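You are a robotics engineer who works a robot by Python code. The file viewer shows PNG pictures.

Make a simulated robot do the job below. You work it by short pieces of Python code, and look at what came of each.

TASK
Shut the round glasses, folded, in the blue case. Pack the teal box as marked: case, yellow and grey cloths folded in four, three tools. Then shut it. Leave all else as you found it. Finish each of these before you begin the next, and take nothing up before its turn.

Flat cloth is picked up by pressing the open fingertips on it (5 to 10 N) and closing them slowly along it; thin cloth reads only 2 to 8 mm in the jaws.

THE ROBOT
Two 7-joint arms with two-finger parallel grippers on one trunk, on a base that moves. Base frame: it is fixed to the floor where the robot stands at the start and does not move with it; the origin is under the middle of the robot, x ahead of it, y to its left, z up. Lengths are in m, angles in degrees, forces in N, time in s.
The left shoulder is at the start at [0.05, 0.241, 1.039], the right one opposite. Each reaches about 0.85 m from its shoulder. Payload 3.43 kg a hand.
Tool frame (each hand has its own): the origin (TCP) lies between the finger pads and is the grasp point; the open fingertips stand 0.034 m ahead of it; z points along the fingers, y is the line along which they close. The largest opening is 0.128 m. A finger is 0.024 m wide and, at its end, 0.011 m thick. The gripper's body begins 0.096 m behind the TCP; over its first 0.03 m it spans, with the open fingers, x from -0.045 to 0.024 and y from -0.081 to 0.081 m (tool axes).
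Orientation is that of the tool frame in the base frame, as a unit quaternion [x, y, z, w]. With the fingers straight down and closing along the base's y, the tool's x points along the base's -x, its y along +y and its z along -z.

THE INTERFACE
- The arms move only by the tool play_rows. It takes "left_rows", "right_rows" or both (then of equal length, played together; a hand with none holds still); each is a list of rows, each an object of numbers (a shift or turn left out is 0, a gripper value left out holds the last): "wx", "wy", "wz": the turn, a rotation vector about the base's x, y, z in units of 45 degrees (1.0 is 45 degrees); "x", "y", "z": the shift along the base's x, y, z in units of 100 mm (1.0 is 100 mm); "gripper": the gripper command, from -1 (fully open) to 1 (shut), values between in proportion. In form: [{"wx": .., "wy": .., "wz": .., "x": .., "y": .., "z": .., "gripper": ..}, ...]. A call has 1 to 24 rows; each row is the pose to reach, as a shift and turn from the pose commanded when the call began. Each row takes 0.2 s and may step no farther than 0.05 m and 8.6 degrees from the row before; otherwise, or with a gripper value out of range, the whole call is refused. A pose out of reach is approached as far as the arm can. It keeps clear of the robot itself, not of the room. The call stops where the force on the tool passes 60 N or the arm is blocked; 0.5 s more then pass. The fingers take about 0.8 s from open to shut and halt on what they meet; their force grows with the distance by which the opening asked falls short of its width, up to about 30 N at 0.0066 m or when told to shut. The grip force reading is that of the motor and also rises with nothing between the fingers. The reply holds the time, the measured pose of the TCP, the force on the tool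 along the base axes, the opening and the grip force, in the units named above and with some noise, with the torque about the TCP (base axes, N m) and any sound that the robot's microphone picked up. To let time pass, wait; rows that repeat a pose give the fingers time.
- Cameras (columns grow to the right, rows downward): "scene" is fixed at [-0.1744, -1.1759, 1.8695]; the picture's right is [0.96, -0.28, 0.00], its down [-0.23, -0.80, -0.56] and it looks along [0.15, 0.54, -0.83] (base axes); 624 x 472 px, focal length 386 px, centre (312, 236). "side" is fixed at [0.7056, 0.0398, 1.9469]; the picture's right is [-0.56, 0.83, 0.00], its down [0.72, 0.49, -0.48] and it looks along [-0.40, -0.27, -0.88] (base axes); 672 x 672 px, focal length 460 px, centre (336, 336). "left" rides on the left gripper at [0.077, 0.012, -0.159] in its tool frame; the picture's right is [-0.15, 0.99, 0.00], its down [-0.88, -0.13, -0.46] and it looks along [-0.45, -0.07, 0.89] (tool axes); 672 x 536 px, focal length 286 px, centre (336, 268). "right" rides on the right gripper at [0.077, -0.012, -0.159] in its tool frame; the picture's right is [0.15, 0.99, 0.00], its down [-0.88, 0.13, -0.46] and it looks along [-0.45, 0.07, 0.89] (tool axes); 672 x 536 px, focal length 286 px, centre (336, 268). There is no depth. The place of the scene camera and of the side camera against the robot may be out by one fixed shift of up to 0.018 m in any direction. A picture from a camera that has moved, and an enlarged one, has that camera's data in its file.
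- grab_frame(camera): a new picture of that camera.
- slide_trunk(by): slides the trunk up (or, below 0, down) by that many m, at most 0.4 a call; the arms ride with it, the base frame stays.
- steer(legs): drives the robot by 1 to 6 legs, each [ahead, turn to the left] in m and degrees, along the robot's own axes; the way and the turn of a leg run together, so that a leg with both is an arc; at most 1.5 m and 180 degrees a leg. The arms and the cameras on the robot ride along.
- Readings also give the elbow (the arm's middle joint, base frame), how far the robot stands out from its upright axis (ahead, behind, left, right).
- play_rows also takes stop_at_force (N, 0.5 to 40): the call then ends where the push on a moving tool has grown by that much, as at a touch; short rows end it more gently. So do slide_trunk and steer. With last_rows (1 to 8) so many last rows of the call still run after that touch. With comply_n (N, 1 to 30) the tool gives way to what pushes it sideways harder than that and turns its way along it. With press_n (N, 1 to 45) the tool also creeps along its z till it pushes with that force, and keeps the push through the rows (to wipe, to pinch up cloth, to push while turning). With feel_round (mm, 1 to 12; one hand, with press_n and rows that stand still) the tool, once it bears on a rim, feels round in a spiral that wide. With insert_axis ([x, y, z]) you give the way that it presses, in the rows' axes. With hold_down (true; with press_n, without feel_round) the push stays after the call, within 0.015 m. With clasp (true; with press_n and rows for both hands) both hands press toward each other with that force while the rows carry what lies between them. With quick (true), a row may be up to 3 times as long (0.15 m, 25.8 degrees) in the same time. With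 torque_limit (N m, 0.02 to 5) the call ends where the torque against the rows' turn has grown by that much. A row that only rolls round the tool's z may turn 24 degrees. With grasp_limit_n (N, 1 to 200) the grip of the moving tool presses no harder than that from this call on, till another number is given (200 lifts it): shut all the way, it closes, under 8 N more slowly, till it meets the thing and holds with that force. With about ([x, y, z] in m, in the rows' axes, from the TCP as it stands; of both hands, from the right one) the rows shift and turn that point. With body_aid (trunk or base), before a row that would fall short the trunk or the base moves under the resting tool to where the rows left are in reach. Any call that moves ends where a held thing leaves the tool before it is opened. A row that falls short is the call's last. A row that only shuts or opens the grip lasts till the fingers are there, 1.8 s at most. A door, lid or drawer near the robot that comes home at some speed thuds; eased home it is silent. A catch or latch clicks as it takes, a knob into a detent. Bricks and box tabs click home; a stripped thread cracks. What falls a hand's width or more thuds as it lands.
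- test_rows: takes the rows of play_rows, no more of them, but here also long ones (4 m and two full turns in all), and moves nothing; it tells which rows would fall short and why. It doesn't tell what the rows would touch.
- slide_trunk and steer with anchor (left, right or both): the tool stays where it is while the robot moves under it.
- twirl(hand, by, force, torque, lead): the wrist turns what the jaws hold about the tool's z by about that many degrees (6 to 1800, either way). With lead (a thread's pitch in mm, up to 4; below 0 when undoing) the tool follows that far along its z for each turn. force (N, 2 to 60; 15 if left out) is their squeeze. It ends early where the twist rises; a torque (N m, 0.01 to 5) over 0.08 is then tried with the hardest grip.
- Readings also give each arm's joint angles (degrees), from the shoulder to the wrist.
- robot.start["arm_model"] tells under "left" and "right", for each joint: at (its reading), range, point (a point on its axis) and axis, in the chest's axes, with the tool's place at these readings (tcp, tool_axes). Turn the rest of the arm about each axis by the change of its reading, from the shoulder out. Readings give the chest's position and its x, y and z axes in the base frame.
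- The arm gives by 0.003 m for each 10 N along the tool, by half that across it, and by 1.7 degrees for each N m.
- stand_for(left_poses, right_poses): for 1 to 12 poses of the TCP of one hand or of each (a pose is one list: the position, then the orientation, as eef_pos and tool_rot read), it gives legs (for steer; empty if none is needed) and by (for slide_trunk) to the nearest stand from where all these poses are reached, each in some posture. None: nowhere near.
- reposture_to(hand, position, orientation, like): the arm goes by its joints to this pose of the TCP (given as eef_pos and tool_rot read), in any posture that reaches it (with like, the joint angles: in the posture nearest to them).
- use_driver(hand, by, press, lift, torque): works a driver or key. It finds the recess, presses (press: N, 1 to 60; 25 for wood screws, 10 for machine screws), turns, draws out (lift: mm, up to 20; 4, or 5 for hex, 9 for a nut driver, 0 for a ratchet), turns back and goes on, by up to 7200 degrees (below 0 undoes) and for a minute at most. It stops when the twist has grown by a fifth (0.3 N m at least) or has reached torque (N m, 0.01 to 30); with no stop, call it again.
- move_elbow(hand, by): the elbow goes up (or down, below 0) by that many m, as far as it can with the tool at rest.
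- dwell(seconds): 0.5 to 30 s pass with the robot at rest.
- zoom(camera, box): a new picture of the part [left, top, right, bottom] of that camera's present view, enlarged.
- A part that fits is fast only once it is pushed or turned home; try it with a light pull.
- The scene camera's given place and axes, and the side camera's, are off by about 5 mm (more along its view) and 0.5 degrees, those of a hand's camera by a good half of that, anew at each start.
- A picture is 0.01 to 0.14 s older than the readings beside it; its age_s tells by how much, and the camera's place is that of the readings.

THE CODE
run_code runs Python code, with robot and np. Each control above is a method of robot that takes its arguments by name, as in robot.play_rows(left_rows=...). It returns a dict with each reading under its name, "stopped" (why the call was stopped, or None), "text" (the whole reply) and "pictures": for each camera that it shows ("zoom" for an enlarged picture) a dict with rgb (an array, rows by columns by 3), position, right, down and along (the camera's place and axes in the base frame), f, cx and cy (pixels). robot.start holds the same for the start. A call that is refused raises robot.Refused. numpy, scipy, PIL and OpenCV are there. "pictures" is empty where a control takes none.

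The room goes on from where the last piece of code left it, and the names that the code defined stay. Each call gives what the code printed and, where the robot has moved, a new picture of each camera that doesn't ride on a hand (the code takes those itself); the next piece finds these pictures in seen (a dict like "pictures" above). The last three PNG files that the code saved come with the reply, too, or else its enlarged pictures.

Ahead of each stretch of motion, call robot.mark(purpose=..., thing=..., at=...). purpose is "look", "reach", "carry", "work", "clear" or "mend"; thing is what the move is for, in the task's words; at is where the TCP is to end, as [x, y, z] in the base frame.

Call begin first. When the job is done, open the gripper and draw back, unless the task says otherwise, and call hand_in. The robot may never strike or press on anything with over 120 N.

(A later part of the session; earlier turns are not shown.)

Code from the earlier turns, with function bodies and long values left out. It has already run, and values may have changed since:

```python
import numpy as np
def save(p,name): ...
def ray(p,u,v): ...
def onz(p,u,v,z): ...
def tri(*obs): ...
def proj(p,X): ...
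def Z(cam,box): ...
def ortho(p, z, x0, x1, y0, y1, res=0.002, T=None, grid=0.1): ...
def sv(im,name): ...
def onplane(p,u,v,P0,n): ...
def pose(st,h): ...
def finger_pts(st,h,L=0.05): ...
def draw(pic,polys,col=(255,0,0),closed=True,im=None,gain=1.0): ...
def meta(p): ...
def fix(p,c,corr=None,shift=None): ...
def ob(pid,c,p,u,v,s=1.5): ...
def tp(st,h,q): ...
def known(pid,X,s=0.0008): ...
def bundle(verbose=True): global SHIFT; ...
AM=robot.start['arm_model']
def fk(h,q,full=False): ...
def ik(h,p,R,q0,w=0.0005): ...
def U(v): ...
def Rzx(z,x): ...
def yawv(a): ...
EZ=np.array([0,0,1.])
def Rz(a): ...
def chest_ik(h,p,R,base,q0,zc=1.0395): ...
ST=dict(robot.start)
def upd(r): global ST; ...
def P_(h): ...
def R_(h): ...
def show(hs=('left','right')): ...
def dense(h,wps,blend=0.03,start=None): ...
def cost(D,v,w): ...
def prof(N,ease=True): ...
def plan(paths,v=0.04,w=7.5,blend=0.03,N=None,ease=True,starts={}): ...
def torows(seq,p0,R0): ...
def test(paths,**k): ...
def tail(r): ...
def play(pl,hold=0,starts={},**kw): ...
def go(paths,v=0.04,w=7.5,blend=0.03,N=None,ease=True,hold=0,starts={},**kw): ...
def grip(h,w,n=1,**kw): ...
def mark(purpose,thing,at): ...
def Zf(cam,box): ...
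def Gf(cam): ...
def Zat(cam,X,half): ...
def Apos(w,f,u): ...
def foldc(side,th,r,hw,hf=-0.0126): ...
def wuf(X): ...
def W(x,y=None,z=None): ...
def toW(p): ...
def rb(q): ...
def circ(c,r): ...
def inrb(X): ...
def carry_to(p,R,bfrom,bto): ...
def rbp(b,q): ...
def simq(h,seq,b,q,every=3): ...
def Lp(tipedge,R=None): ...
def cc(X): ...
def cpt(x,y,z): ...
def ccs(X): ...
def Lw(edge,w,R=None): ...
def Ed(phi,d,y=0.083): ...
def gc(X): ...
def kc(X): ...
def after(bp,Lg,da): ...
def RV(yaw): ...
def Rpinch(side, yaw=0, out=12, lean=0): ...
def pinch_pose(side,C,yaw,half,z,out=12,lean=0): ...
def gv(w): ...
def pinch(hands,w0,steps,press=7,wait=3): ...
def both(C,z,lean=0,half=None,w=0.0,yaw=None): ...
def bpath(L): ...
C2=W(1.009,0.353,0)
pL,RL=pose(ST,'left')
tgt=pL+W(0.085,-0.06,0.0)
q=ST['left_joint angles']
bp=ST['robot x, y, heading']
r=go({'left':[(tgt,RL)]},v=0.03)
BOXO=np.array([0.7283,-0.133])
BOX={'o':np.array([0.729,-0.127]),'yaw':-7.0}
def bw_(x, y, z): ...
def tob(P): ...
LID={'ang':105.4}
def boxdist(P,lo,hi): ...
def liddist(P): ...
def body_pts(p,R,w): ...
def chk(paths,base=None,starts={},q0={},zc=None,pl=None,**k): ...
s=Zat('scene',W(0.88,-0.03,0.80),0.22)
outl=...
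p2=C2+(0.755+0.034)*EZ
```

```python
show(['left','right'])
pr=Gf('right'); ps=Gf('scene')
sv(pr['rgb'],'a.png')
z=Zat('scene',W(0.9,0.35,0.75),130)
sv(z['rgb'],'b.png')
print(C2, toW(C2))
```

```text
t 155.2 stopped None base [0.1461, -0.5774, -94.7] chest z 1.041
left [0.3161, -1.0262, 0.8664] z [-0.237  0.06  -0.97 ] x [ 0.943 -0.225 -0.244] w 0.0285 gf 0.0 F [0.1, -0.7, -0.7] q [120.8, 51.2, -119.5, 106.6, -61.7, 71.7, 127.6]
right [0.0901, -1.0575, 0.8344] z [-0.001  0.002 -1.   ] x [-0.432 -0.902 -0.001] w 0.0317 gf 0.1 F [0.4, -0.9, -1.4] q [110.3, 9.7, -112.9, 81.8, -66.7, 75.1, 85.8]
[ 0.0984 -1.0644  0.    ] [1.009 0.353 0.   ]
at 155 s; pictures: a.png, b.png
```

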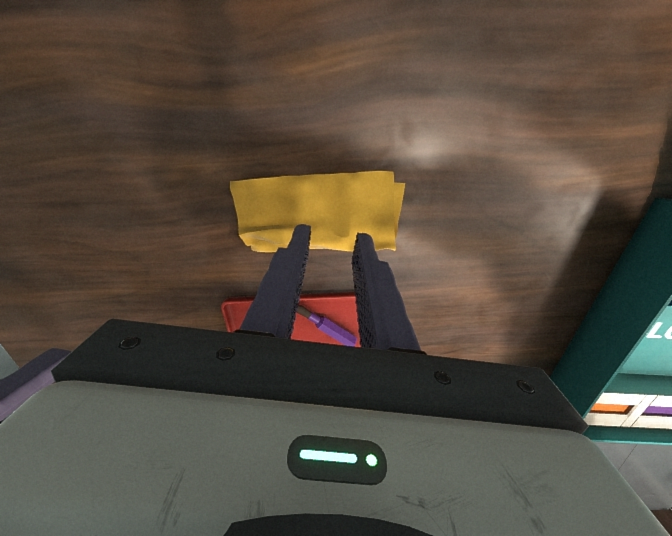

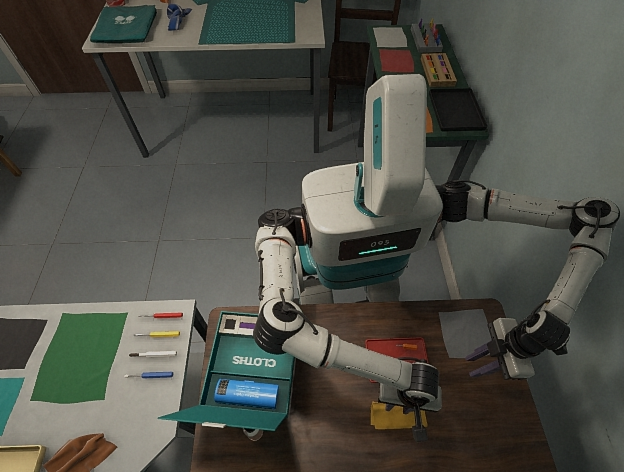

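```python
p2=C2+(0.755+0.034)*EZ
mark('reach','yellow cloth',p2)
r=go({'right':[(p2,RV(0),0.032)]},v=0.025,w=6)
show(['right'])
mark('work','yellow cloth',p2-0.004*EZ)
r=pinch(['right'],0.030,[0.022,0.014,0.0])
show(['right'])
pr=Gf('right'); sv(pr['rgb'],'a.png')
z=Zf('right',[216,130,456,320]); sv(z['rgb'],'b.png')
```

```text
>> None ["right joints allow a turn about the tool's z of: [110.0, -250.0]", 'stops so far: 2']
t 156.4 stopped None base [0.1461, -0.5774, -94.7] chest z 1.0405
right [0.0981, -1.0648, 0.7895] z [ 0.003 -0.    -1.   ] x [-0.244 -0.97  -0.   ] w 0.0317 gf 0.1 F [0.5, -1.7, -1.3] q [105.5, 7.3, -115.1, 79.1, -69.4, 71.2, 74.3]
["right joints allow a turn about the tool's z of: [110.0, -250.0]", 'stops so far: 2']
t 160.3 stopped None base [0.1461, -0.5774, -94.7] chest z 1.0405
right [0.0983, -1.0653, 0.7863] z [ 0.001 -0.002 -1.   ] x [-0.244 -0.97   0.001] w 0.0045 gf 30.0 F [-0.4, -0.3, 6.4] q [105.1, 7.2, -115.2, 78.9, -69.8, 70.9, 74.3]
at 160 s; pictures: scene, side, a.png, b.png
```

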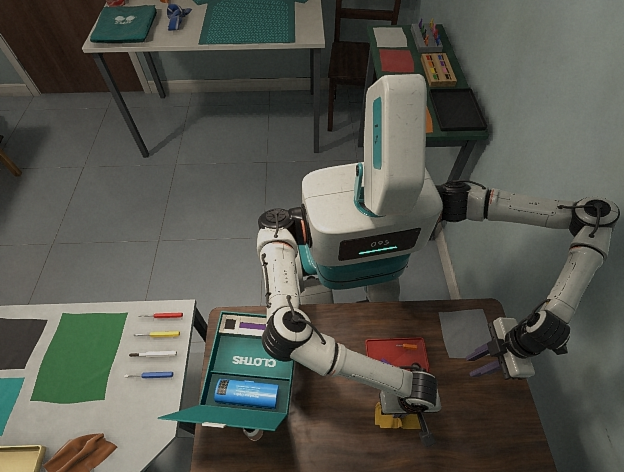

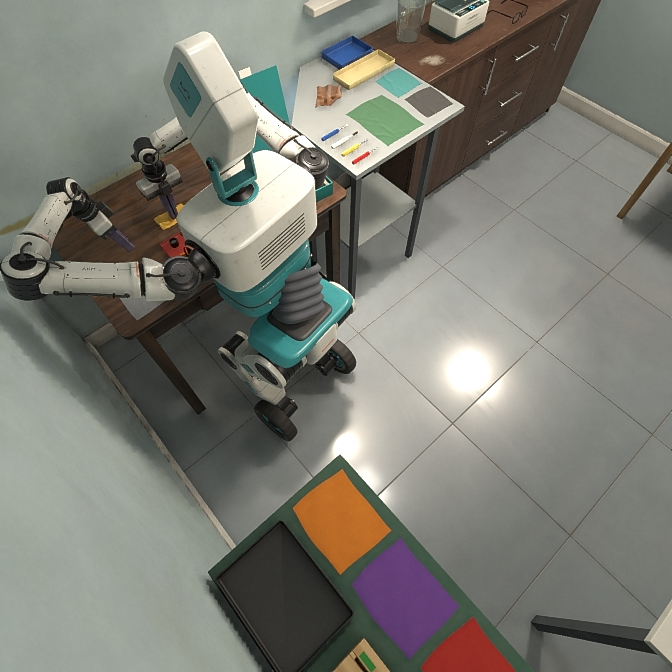

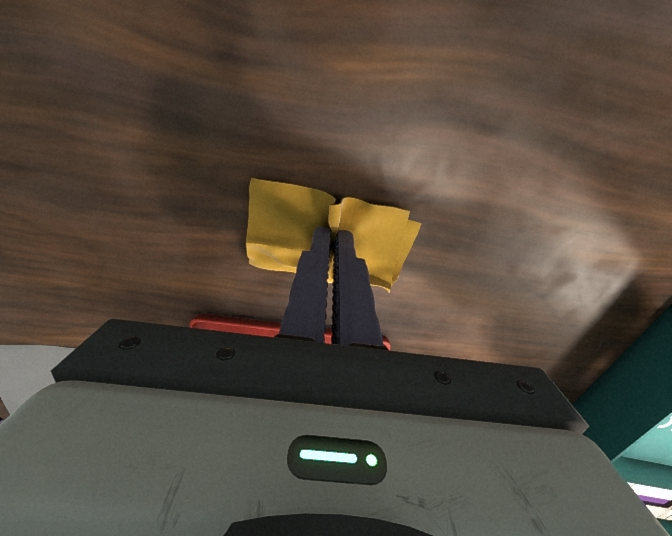

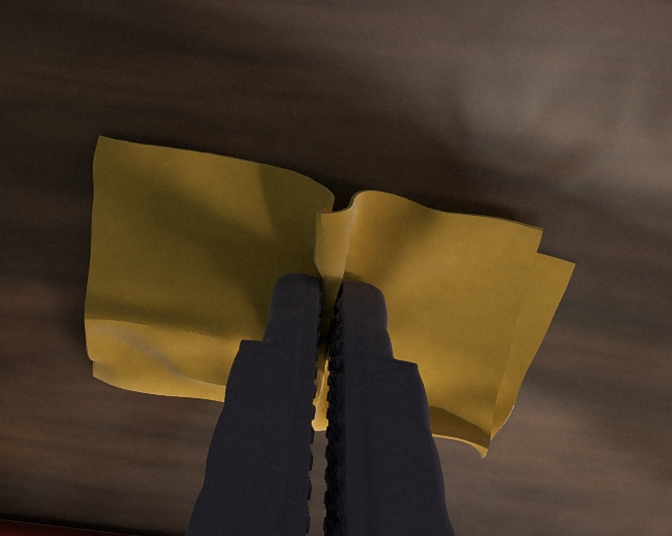

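```python
pA=W(1.005,0.350,0.83+0.034); pB=W(0.96,0.29,0.875+0.034)
paths={'right':[(pA,RV(0),0.0),(pB,RV(-3),0.0)]}
print(chk(paths))
mark('carry','yellow cloth',pB)
r=go(paths,v=0.025,w=6)
show(['right'])
pr=Gf('right'); sv(pr['rgb'],'a.png')
u,v=proj(Gf('scene'),pB-0.06*EZ)[:2] if np.ndim(proj(Gf('scene'),pB))==1 else proj(Gf('scene'),pB-0.06*EZ)[0][:2]
print(u,v)
z=Zf('scene',[int(u-60),int(v-45),int(u+60),int(v+45)]); sv(z['rgb'],'b.png')
ps=Gf('side'); uv=np.ravel(proj(ps,pB-0.06*EZ)); print(uv)
z=Zf('side',[int(uv[0]-56),int(uv[1]-56),int(uv[0]+56),int(uv[1]+56)]); sv(z['rgb'],'c.png')
```

```text
right {'wall': 0.452, 'back': 0.182, 'lid': 0.12, 'box': 0.216, 'lim': 30.193, 'err': 0.0} joint 2 end q [ 121.   21. -109.   97.  -62.   80.   81.] elbow [0.88 0.   1.19]
{'right': array([ 120.8791,   20.684 , -109.2796,   97.137 ,  -62.0055,   80.1551,
         81.3463])}
>> None ["right joints allow a turn about the tool's z of: [120.0, -260.0]", 'stops so far: 2']
t 162.4 stopped None base [0.1461, -0.5774, -94.7] chest z 1.0405
right [0.0488, -1.0004, 0.9052] z [-0.002 -0.001 -1.   ] x [-0.29  -0.957  0.002] w 0.0022 gf 30.1 F [1.0, -0.3, 0.1] q [120.3, 21.5, -109.0, 98.2, -62.9, 80.2, 81.7]
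376.2081569415628 385.4814621346285
[190.2305 194.451 ]
at 162 s; pictures: scene, side, a.png, b.png, c.png
```

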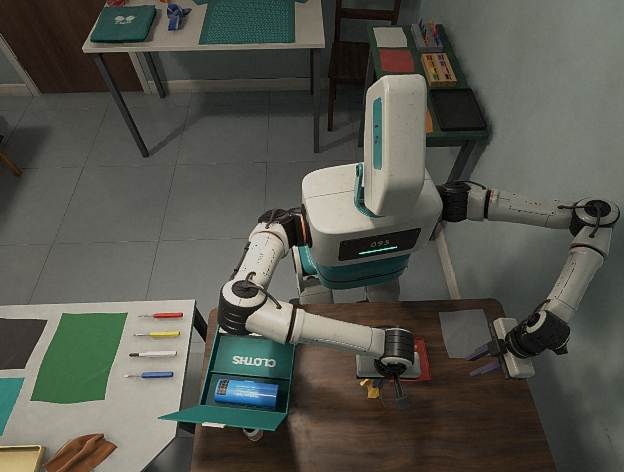

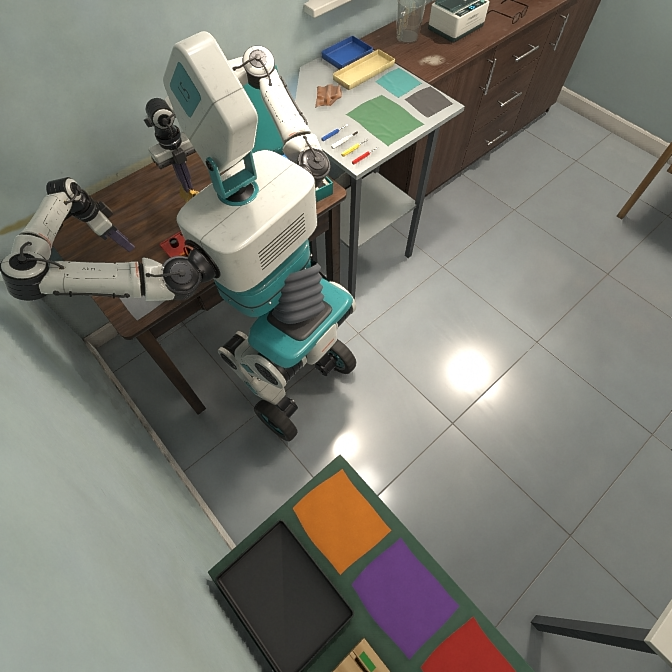

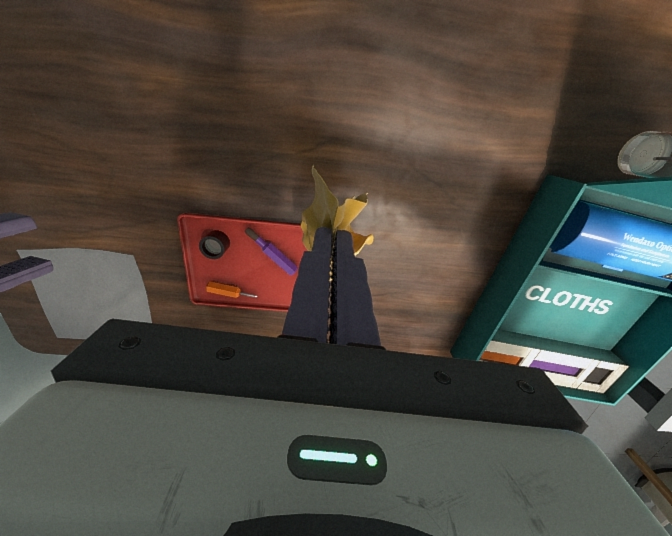

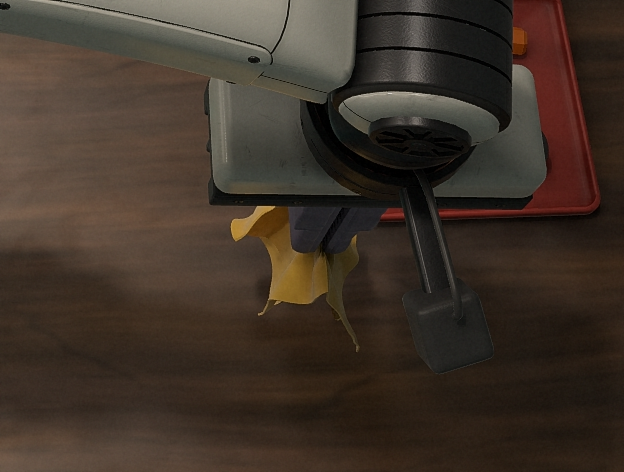

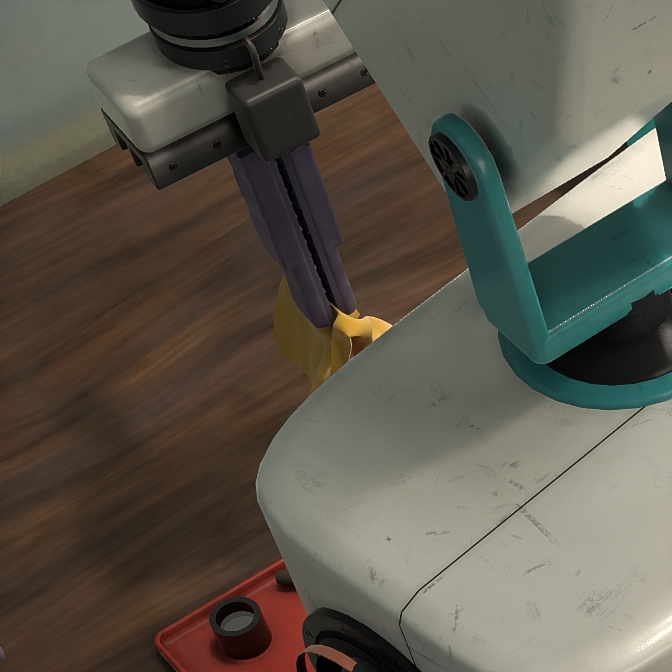

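```python
z1=Zf('right',[276,150,396,270]); sv(z1['rgb'],'a.png')
z2=Zf('scene',[352,370,400,410]); sv(z2['rgb'],'b.png')
z3=Zf('left',[0,0,672,536]); sv(z3['rgb'],'c.png')
show(['right'])
```

```text
t 162.4 stopped None base [0.1461, -0.5774, -94.7] chest z 1.0405
right [0.0488, -1.0004, 0.9052] z [-0.002 -0.001 -1.   ] x [-0.29  -0.957  0.002] w 0.0022 gf 30.1 F [1.0, -0.3, 0.1] q [120.3, 21.5, -109.0, 98.2, -62.9, 80.2, 81.7]
at 162 s; pictures: a.png, b.png, c.png
```

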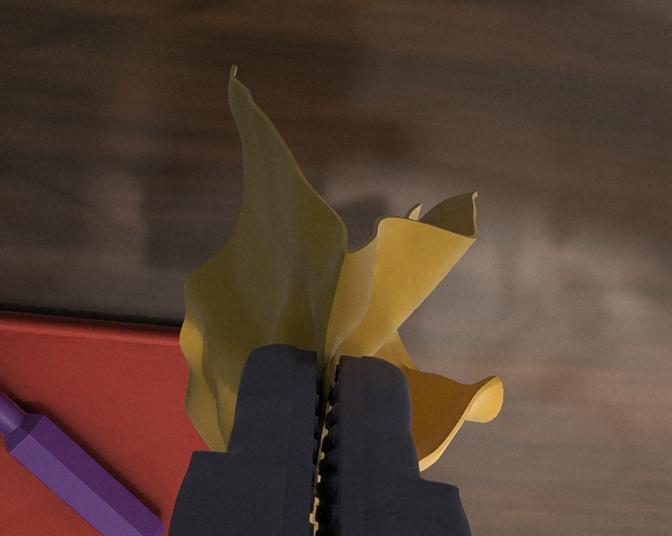

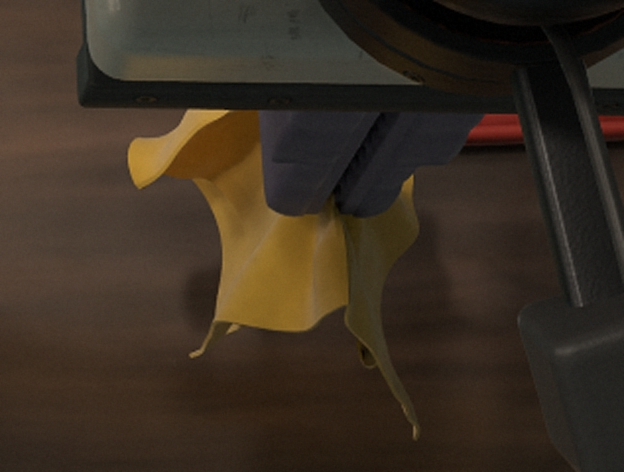

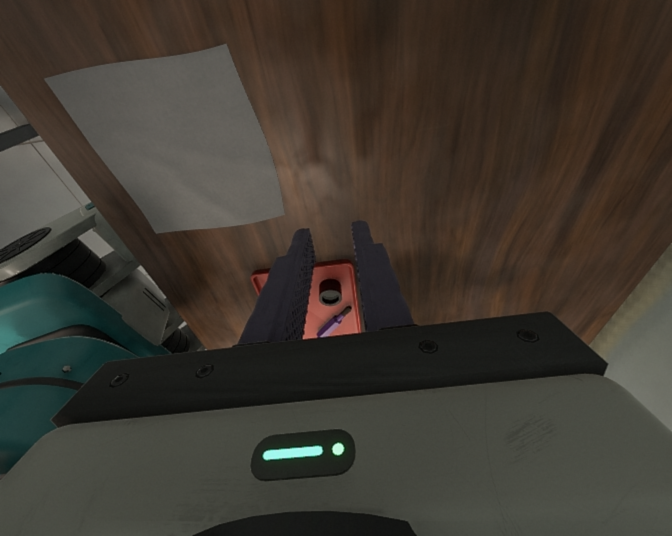

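```python
tip=tp(ST,'right',[0,0,0.034])
for a,b in [((234,67),(415,437)),((476,193),(192,355)),((476,238),(217,320)),((502,398),(132,160)),((346,250),(347,305))]:
    X=tri((z1,*a),(z2,*b))
    Xp=X[0] if isinstance(X,tuple) else X
    print(np.round(toW(Xp)-toW(tip),4), X[1] if isinstance(X,tuple) else '')
print(toW(bw_(0.8375,-0.07,0.76)))
```

```text
[ 0.0454  0.021  -0.0563] [0.0003263788627980558, 0.0003263788627977848]
[ 0.0295 -0.026  -0.0442] [0.0005051265420384362, 0.0005051265420381549]
[ 0.0278 -0.0236 -0.0176] [0.0006263345020168943, 0.0006263345020170644]
[-0.0079 -0.0357 -0.0361] [0.0001825530368551452, 0.0001825530368551567]
[ 0.0314 -0.0011  0.0118] [0.0007665028335100424, 0.0007665028335101174]
[ 0.8451 -0.0778  0.76  ]
at 162 s; pictures: none, as the robot has not moved
```

```python
def tipb(x,y,z): return bw_(x,y,z+0.034)
XC=0.831
Rb=RV(-7)
wp=[(W(0.868,0.15,0.88+0.034),RV(-6),0.0),(tipb(XC,-0.05,0.872),Rb,0.0),(tipb(XC,-0.092,0.84),Rb,0.0),(tipb(XC,-0.092,0.818),Rb,0.0)]
wl=[(tipb(XC,-0.066,0.797),Rb,0.0),(tipb(XC,-0.040,0.778),Rb,0.0),(tipb(XC,-0.020,0.766),Rb,0.0)]
print(chk({'right':wp+wl}))
print(test({'right':wp+wl}))
```

```text
right {'wall': 0.533, 'back': 0.245, 'lid': 0.085, 'box': 0.089, 'lim': 1.0, 'err': 0.0} joint 6 end q [ 125.   97. -125.  140.  -92.   94.   60.] elbow [ 0.65 -0.26  1.02]
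{'right': array([ 125.4904,   97.4652, -124.6332,  140.3509,  -92.2808,   93.7261,
         60.461 ])}
test 14 rows: every row is in reach
{'stopped': None, 'text': 'every row is in reach', 'every row is in reach': '', 'pictures': {}}
at 162 s; pictures: scene, side
```

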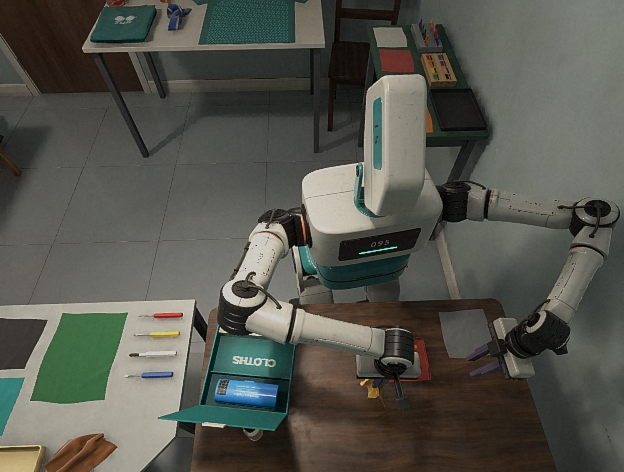

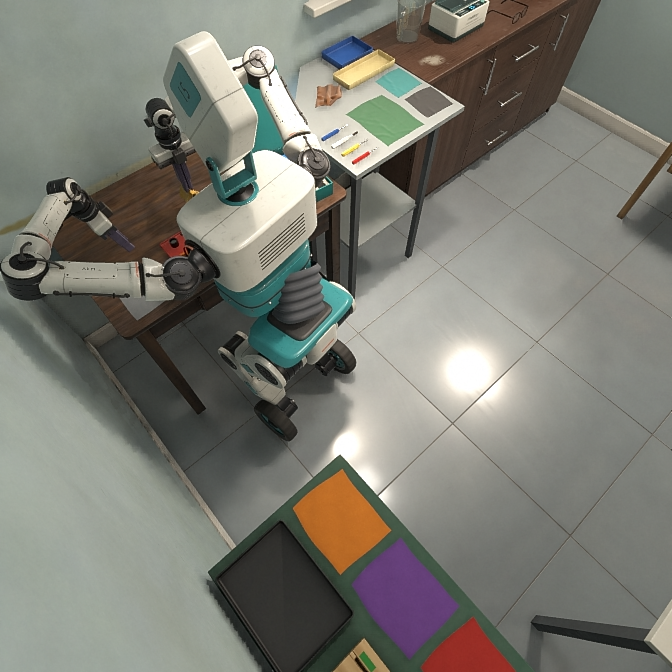

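```python
mark('carry','yellow cloth',wl[-1][0])
r=go({'right':wp},v=0.03,w=6)
show(['right'])
print(np.round(tob(tp(ST,'right',[0,0,0.034])),4))
pr=Gf('right'); sv(pr['rgb'],'a.png')
z1=Zf('right',[236,120,436,300]); sv(z1['rgb'],'b.png')
z2=Zf('scene',[190,300,310,390]); sv(z2['rgb'],'c.png')
```

```text
>> None ["right joints allow a turn about the tool's z of: [120.0, -210.0]", 'stops so far: 2']
t 166.0 stopped None base [0.1461, -0.5774, -94.7] chest z 1.0411
right [-0.298, -0.787, 0.8518] z [-0.001  0.002 -1.   ] x [-0.359 -0.933 -0.001] w 0.0022 gf 29.8 F [0.4, -0.1, 0.2] q [125.4, 109.3, -107.5, 134.2, -86.6, 109.5, 43.6]
[ 0.8307 -0.092   0.8178]
at 166 s; pictures: scene, side, a.png, b.png, c.png
```

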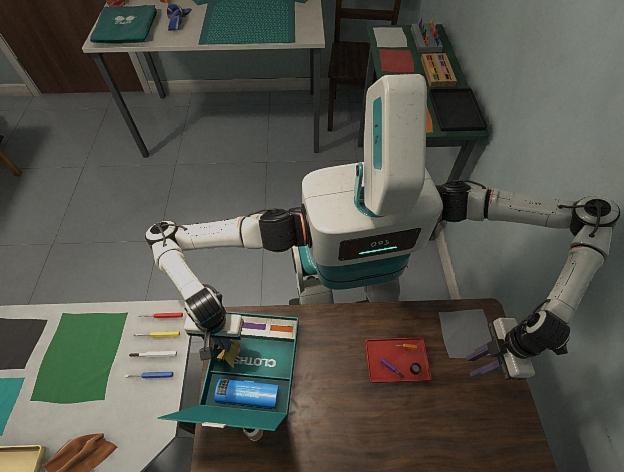

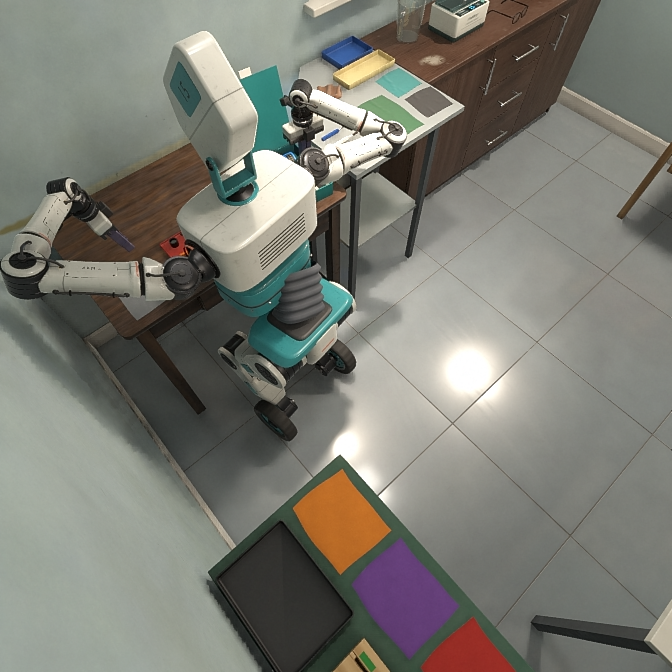

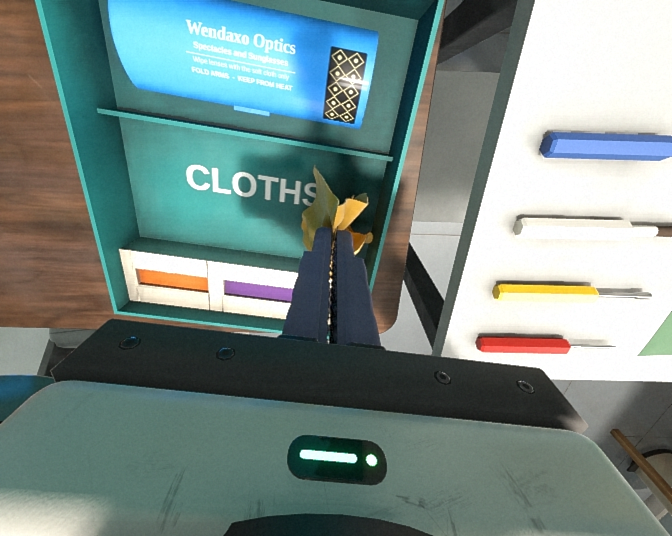

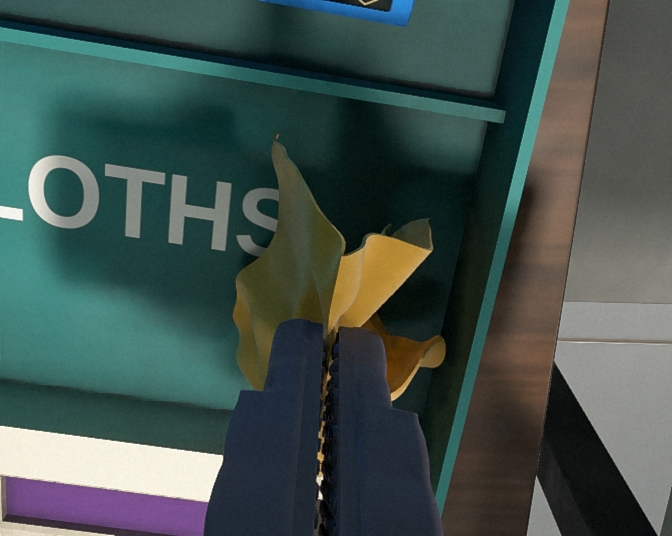

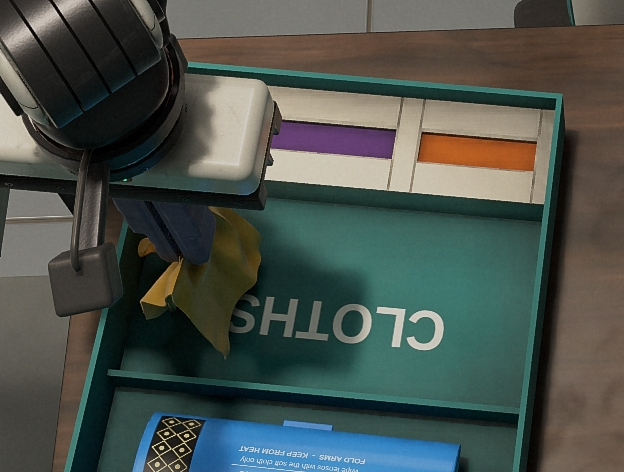

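```python
pslot1=pr; pslot_s=z2
wl=[(tipb(XC,-0.088,0.805),Rb,0.0),(tipb(XC,-0.062,0.796),Rb,0.0),(tipb(XC,-0.036,0.779),Rb,0.0),(tipb(XC,-0.014,0.766),Rb,0.0)]
mark('work','yellow cloth',wl[-1][0])
r=go({'right':wl},v=0.012,w=6,blend=0.008)
show(['right'])
print(np.round(tob(tp(ST,'right',[0,0,0.034])),4))
z1=Zf('right',[236,140,456,320]); sv(z1['rgb'],'a.png')
z2=Zf('scene',[200,315,290,385]); sv(z2['rgb'],'b.png')
```

```text
>> None ["right joints allow a turn about the tool's z of: [110.0, -230.0]", 'stops so far: 2']
t 168.6 stopped None base [0.1461, -0.5774, -94.7] chest z 1.0398
right [-0.2251, -0.8155, 0.7999] z [-0.001  0.002 -1.   ] x [-0.359 -0.933 -0.001] w 0.0022 gf 30.0 F [-0.2, -0.1, -0.1] q [113.0, 95.7, -113.0, 140.3, -91.4, 91.8, 61.4]
[ 0.8312 -0.0137  0.7659]
at 169 s; pictures: scene, side, a.png, b.png
```

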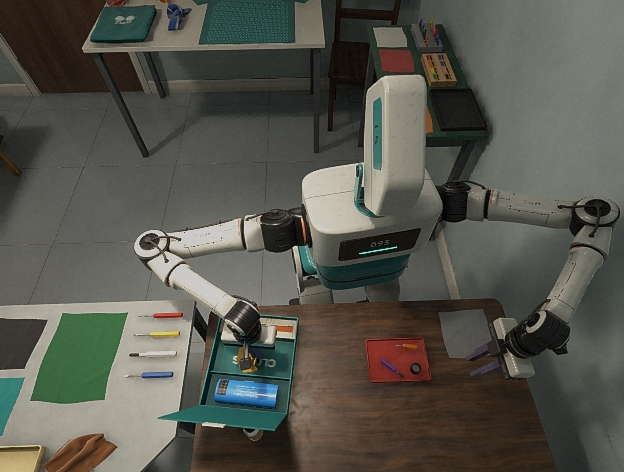

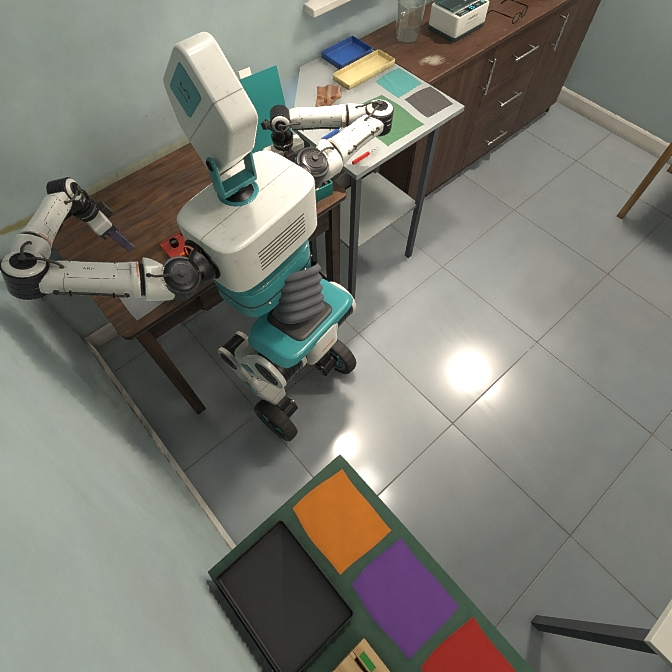

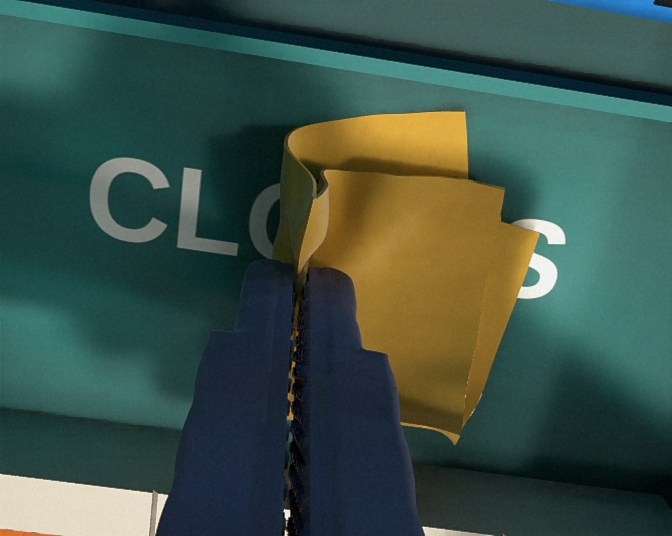

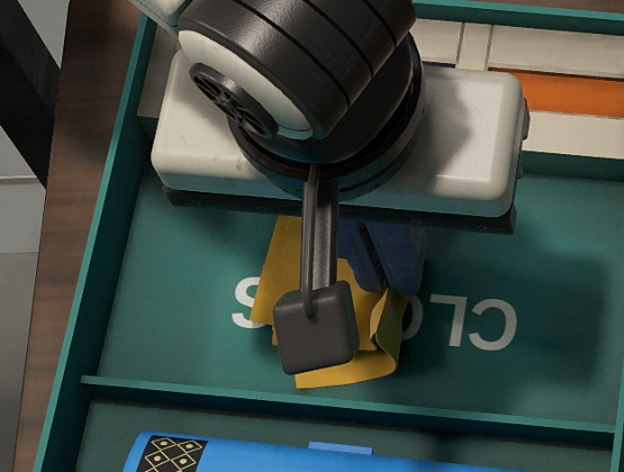

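```python
for uv in [(465,112),(504,187),(541,232),(458,443),(290,135),(325,170),(470,420)]:
    print(uv,np.round(tob(onz(z1,*uv,0.755)),4))
```

```text
(465, 112) [ 0.8808 -0.0464  0.755 ]
(504, 187) [ 0.8649 -0.0599  0.755 ]
(541, 232) [ 0.8553 -0.0719  0.755 ]
(458, 443) [ 0.792  -0.0655  0.755 ]
(290, 135) [ 0.8695 -0.0066  0.755 ]
(325, 170) [ 0.8625 -0.0161  0.755 ]
(470, 420) [ 0.7998 -0.0671  0.755 ]
at 169 s; pictures: none, as the robot has not moved
```

```python
pe=tipb(XC+0.004,0.045,0.766)
mark('work','yellow cloth',pe)
r=go({'right':[(pe,Rb,0.0)]},v=0.012,w=6,blend=0.008)
show(['right'])
print(np.round(tob(tp(ST,'right',[0,0,0.034])),4))
z1=Zf('right',[236,140,456,320]); sv(z1['rgb'],'a.png')
z2=Zf('scene',[215,315,305,385]); sv(z2['rgb'],'b.png')
```

```text
>> None ["right joints allow a turn about the tool's z of: [90.0, -240.0]", 'stops so far: 2']
t 170.1 stopped None base [0.1461, -0.5774, -94.7] chest z 1.0398
right [-0.1716, -0.8404, 0.8006] z [ 0.006  0.002 -1.   ] x [-0.359 -0.933 -0.004] w 0.0022 gf 30.6 F [-0.2, 0.5, -0.3] q [110.5, 81.1, -112.3, 140.3, -89.4, 86.0, 74.9]
[0.8352 0.0454 0.7666]
at 170 s; pictures: scene, side, a.png, b.png
```

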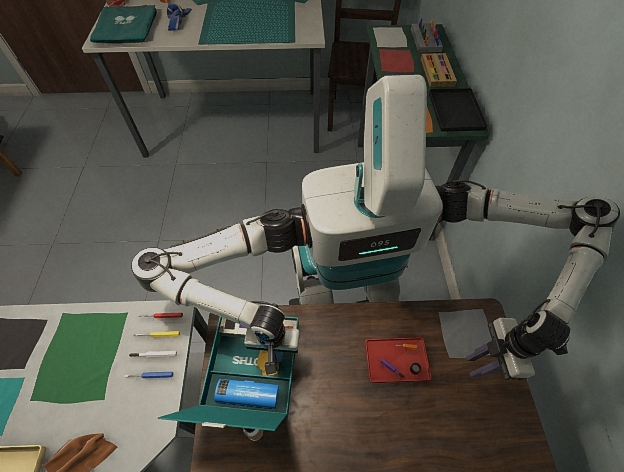

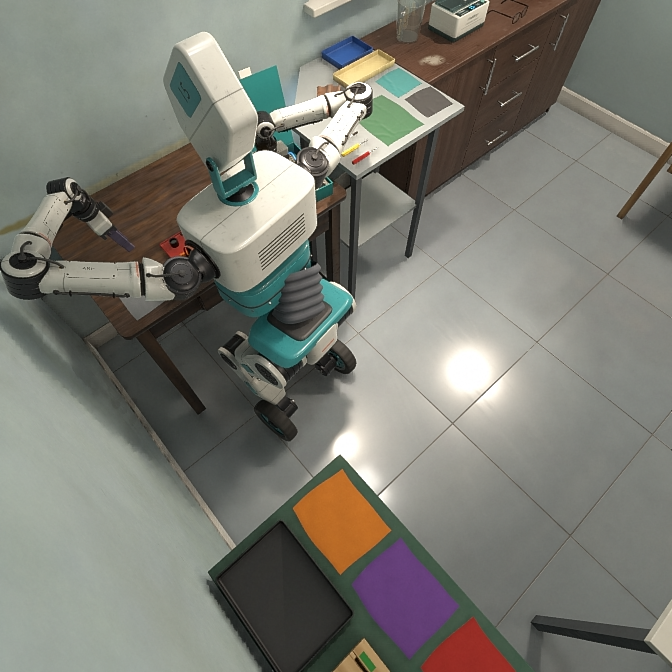

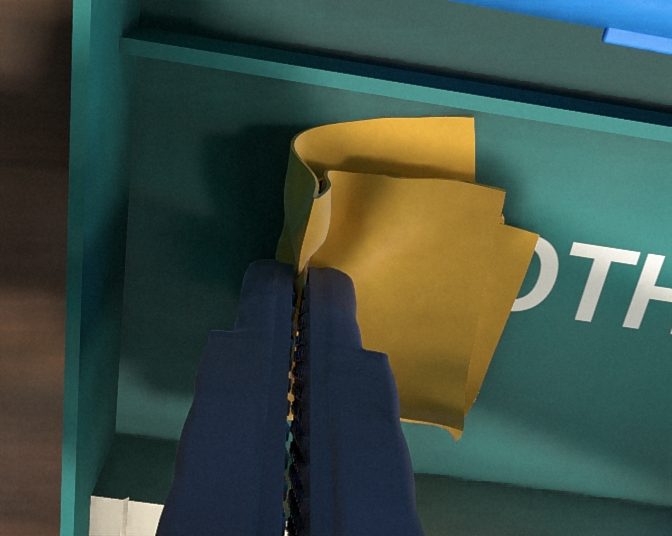

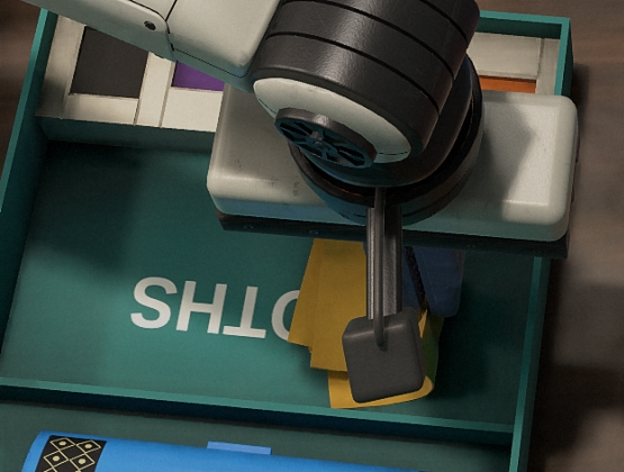

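```python
for uv in [(475,118),(504,188),(540,232),(460,440)]:
    print(uv,np.round(tob(onz(z1,*uv,0.755)),4))
pe=tipb(XC+0.023,0.049,0.765)
mark('work','yellow cloth',pe)
r=go({'right':[(pe,Rb,0.0)]},v=0.007,w=6,blend=0.008)
show(['right'])
print(np.round(tob(tp(ST,'right',[0,0,0.034])),4))
z1=Zf('right',[236,140,456,320]); sv(z1['rgb'],'a.png')
z2=Zf('scene',[215,315,305,385]); sv(z2['rgb'],'b.png')
```

```text
(475, 118) [0.8838 0.0102 0.755 ]
(504, 188) [ 0.8686 -0.0007  0.755 ]
(540, 232) [ 0.8592 -0.0125  0.755 ]
(460, 440) [ 0.797  -0.0067  0.755 ]
>> None ["right joints allow a turn about the tool's z of: [90.0, -240.0]", 'stops so far: 2']
t 171.1 stopped None base [0.1461, -0.5774, -94.7] chest z 1.0404
right [-0.1749, -0.8593, 0.7988] z [-0.005 -0.003 -1.   ] x [-0.359 -0.933  0.005] w 0.0022 gf 29.6 F [1.2, -0.3, -0.4] q [112.6, 78.0, -115.5, 136.8, -89.7, 84.4, 74.1]
[0.8543 0.0488 0.7648]
at 171 s; pictures: scene, side, a.png, b.png
```

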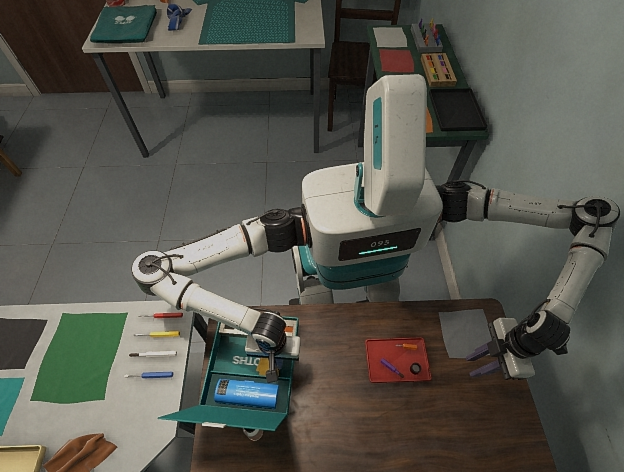

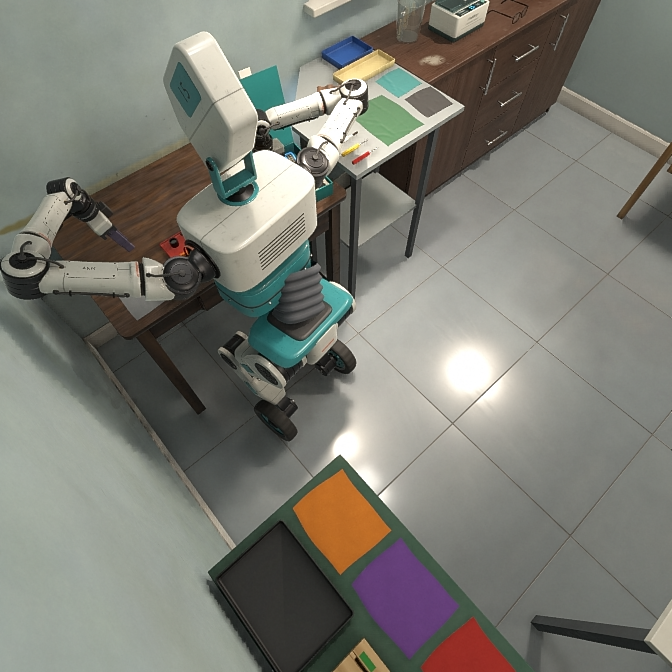

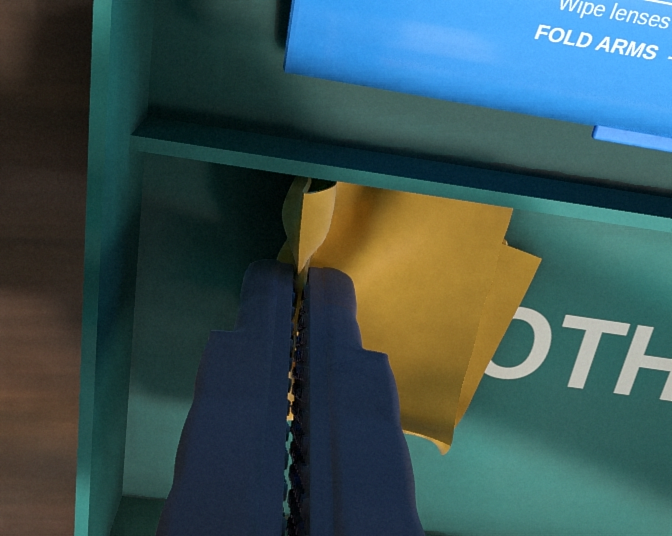

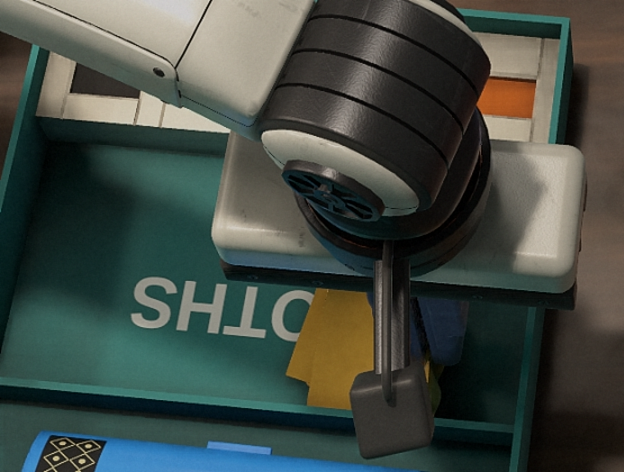

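```python
pup=tipb(0.835,0.06,0.85)
mark('clear','yellow cloth',pup)
r=grip('right',0.016,2)
r=go({'right':[(tipb(0.851,0.055,0.768),Rb,0.016),(tipb(0.849,0.056,0.79),Rb,0.016),(pup,Rb,0.02)]},v=0.018,w=6,blend=0.006)
show(['right'])
pr=Gf('right'); sv(pr['rgb'],'c.png')
z1=Zf('right',[266,110,446,260]); sv(z1['rgb'],'a.png')
z2=Zf('scene',[215,315,305,385]); sv(z2['rgb'],'b.png')
```

```text
>> None ["right joints allow a turn about the tool's z of: [90.0, -240.0]", 'stops so far: 2']
>> None ["right joints allow a turn about the tool's z of: [90.0, -250.0]", 'stops so far: 2']
t 173.6 stopped None base [0.1461, -0.5774, -94.7] chest z 1.0404
right [-0.1577, -0.8452, 0.8839] z [ 0.006 -0.001 -1.   ] x [-0.359 -0.933 -0.001] w 0.0192 gf 0.1 F [0.3, 0.1, -1.7] q [121.5, 76.2, -104.2, 137.6, -72.7, 95.4, 77.7]
at 174 s; pictures: scene, side, c.png, a.png, b.png
```

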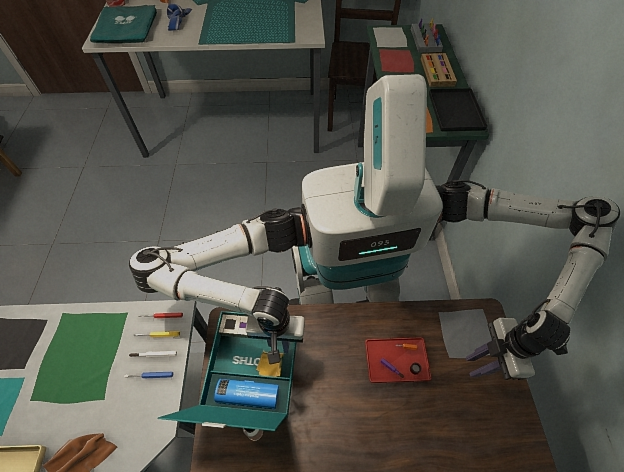

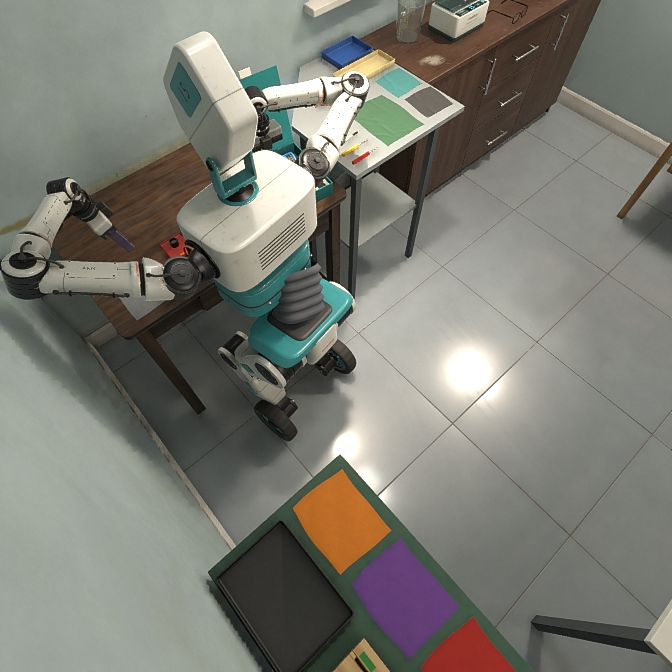

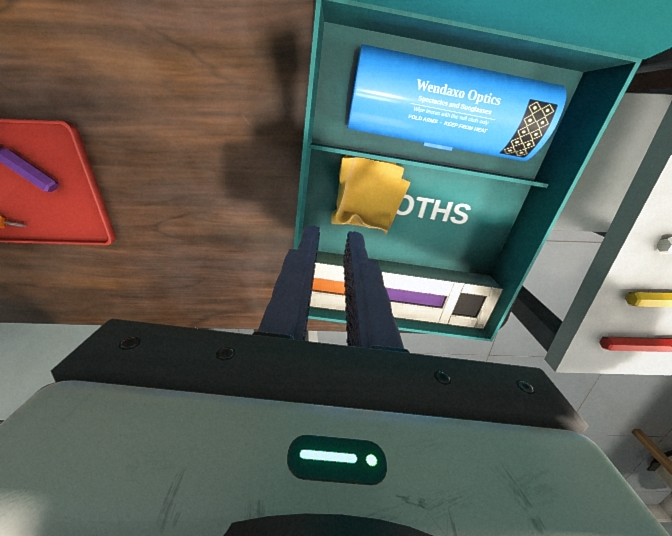

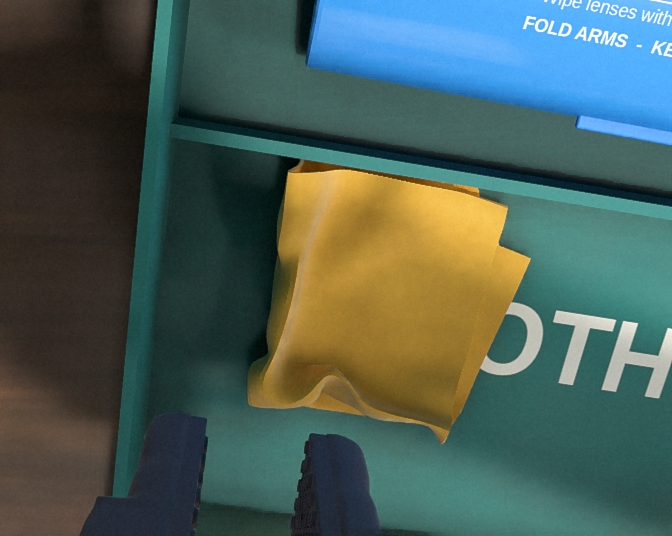

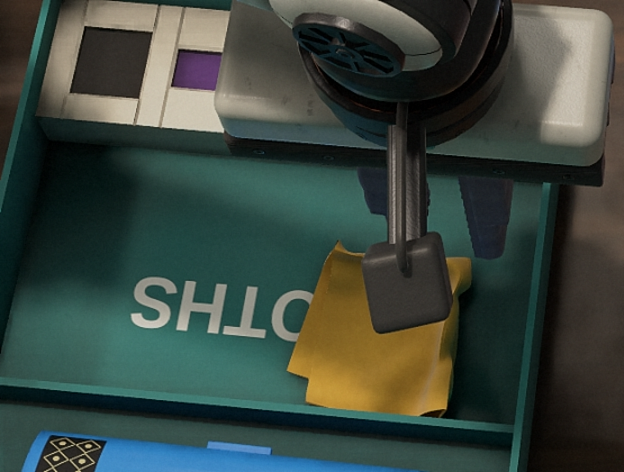

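```python
pslot2=pr
pl_=Gf('left')
for uv in [(47,78),(227,44),(285,215),(156,233)]:
    print(uv,np.round(toW(onz(pl_,*uv,0.751)),4))
def Rt(tilt,yaw=0.0):
    # tool x about +Y(W)+yaw, wrist leaning toward +Y by tilt
    yv=yawv(90+yaw); t=np.radians(tilt)
    zz=-np.cos(t)*EZ-np.sin(t)*yv
    return Rzx(zz,yv)
def tipw(p,Rr): return p-0.034*Rr.apply([0,0,1])
print(Rt(14).apply([0,0,1]),Rt(14).apply([1,0,0]), R_('left').apply([0,0,1]))
for A in [(1.03,0.55),(1.04,0.50),(1.055,0.45)]:
    print('A',A)
    Rl=Rt(-14)
    L=[(tipw(W(0.83,0.58,0.80),Rt(-12)),Rt(-12),0.09),(tipw(W(0.798,0.585,0.755),Rl),Rl,0.09),(tipw(W(A[0],A[1]-0.008,0.755),Rl),Rl,0.09),
       (tipw(W(A[0],A[1]+0.0445,0.757),Rt(13)),Rt(13),0.028),(tipw(W(A[0],A[1]+0.0445,0.822),Rt(13)),Rt(13),0.028),(tipw(W(A[0]-0.075,A[1]+0.0445,0.765),Rt(13)),Rt(13),0.028)]
    chk({'left':L})
    Rr=[(W(0.86,0.2,0.90),RV(25),0.028),(tipw(W(A[0],A[1]-0.0445,0.80),Rt(-17)),Rt(-17),0.028),(tipw(W(A[0],A[1]-0.0445,0.757),Rt(-17)),Rt(-17),0.028),(tipw(W(A[0]-0.075,A[1]-0.0445,0.765),Rt(-17)),Rt(-17),0.028)]
    chk({'right':Rr})
```

```text
(47, 78) [0.7302 0.661  0.751 ]
(227, 44) [0.8648 0.6622 0.751 ]
(285, 215) [0.8706 0.5248 0.751 ]
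(156, 233) [0.7342 0.5243 0.751 ]
[-0.     -0.2419 -0.9703] [ 0.      0.9703 -0.2419] [-0.2388  0.0581 -0.9693]
A (1.03, 0.55)
left {'wall': 0.042, 'back': 0.095, 'lid': 0.404, 'box': 0.411, 'lim': 1.0, 'err': 0.04} joint 4 end q [ 123.   50. -146.   95.  -37.   49.  171.] elbow [0.68 0.79 1.14]
right {'wall': 0.284, 'back': 0.155, 'lid': 0.095, 'box': 0.175, 'lim': 1.0, 'err': 0.012} joint 2 end q [  88.  -22.  -90.   33.  -79.   92. -128.] elbow [0.87 0.23 1.03]
A (1.04, 0.5)
left {'wall': 0.042, 'back': 0.092, 'lid': 0.357, 'box': 0.366, 'lim': 1.0, 'err': 0.046} joint 4 end q [ 122.   43. -146.   96.  -30.   44.  171.] elbow [0.71 0.76 1.15]
right {'wall': 0.334, 'back': 0.145, 'lid': 0.093, 'box': 0.175, 'lim': 1.0, 'err': 0.007} joint 2 end q [  88.  -22.  -90.   27.  -80.  101. -135.] elbow [0.87 0.23 1.03]
A (1.055, 0.45)
left {'wall': 0.042, 'back': 0.091, 'lid': 0.311, 'box': 0.322, 'lim': 1.0, 'err': 0.051} joint 4 end q [  87.   -9. -146.    5.  -28.  114.  171.] elbow [0.84 0.52 1.01]
right {'wall': 0.384, 'back': 0.124, 'lid': 0.085, 'box': 0.175, 'lim': 1.0, 'err': 0.004} joint 2 end q [  89.   -9.  -91.   44.  -77.   99. -130.] elbow [0.9  0.17 1.03]
at 174 s; pictures: none, as the robot has not moved
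```

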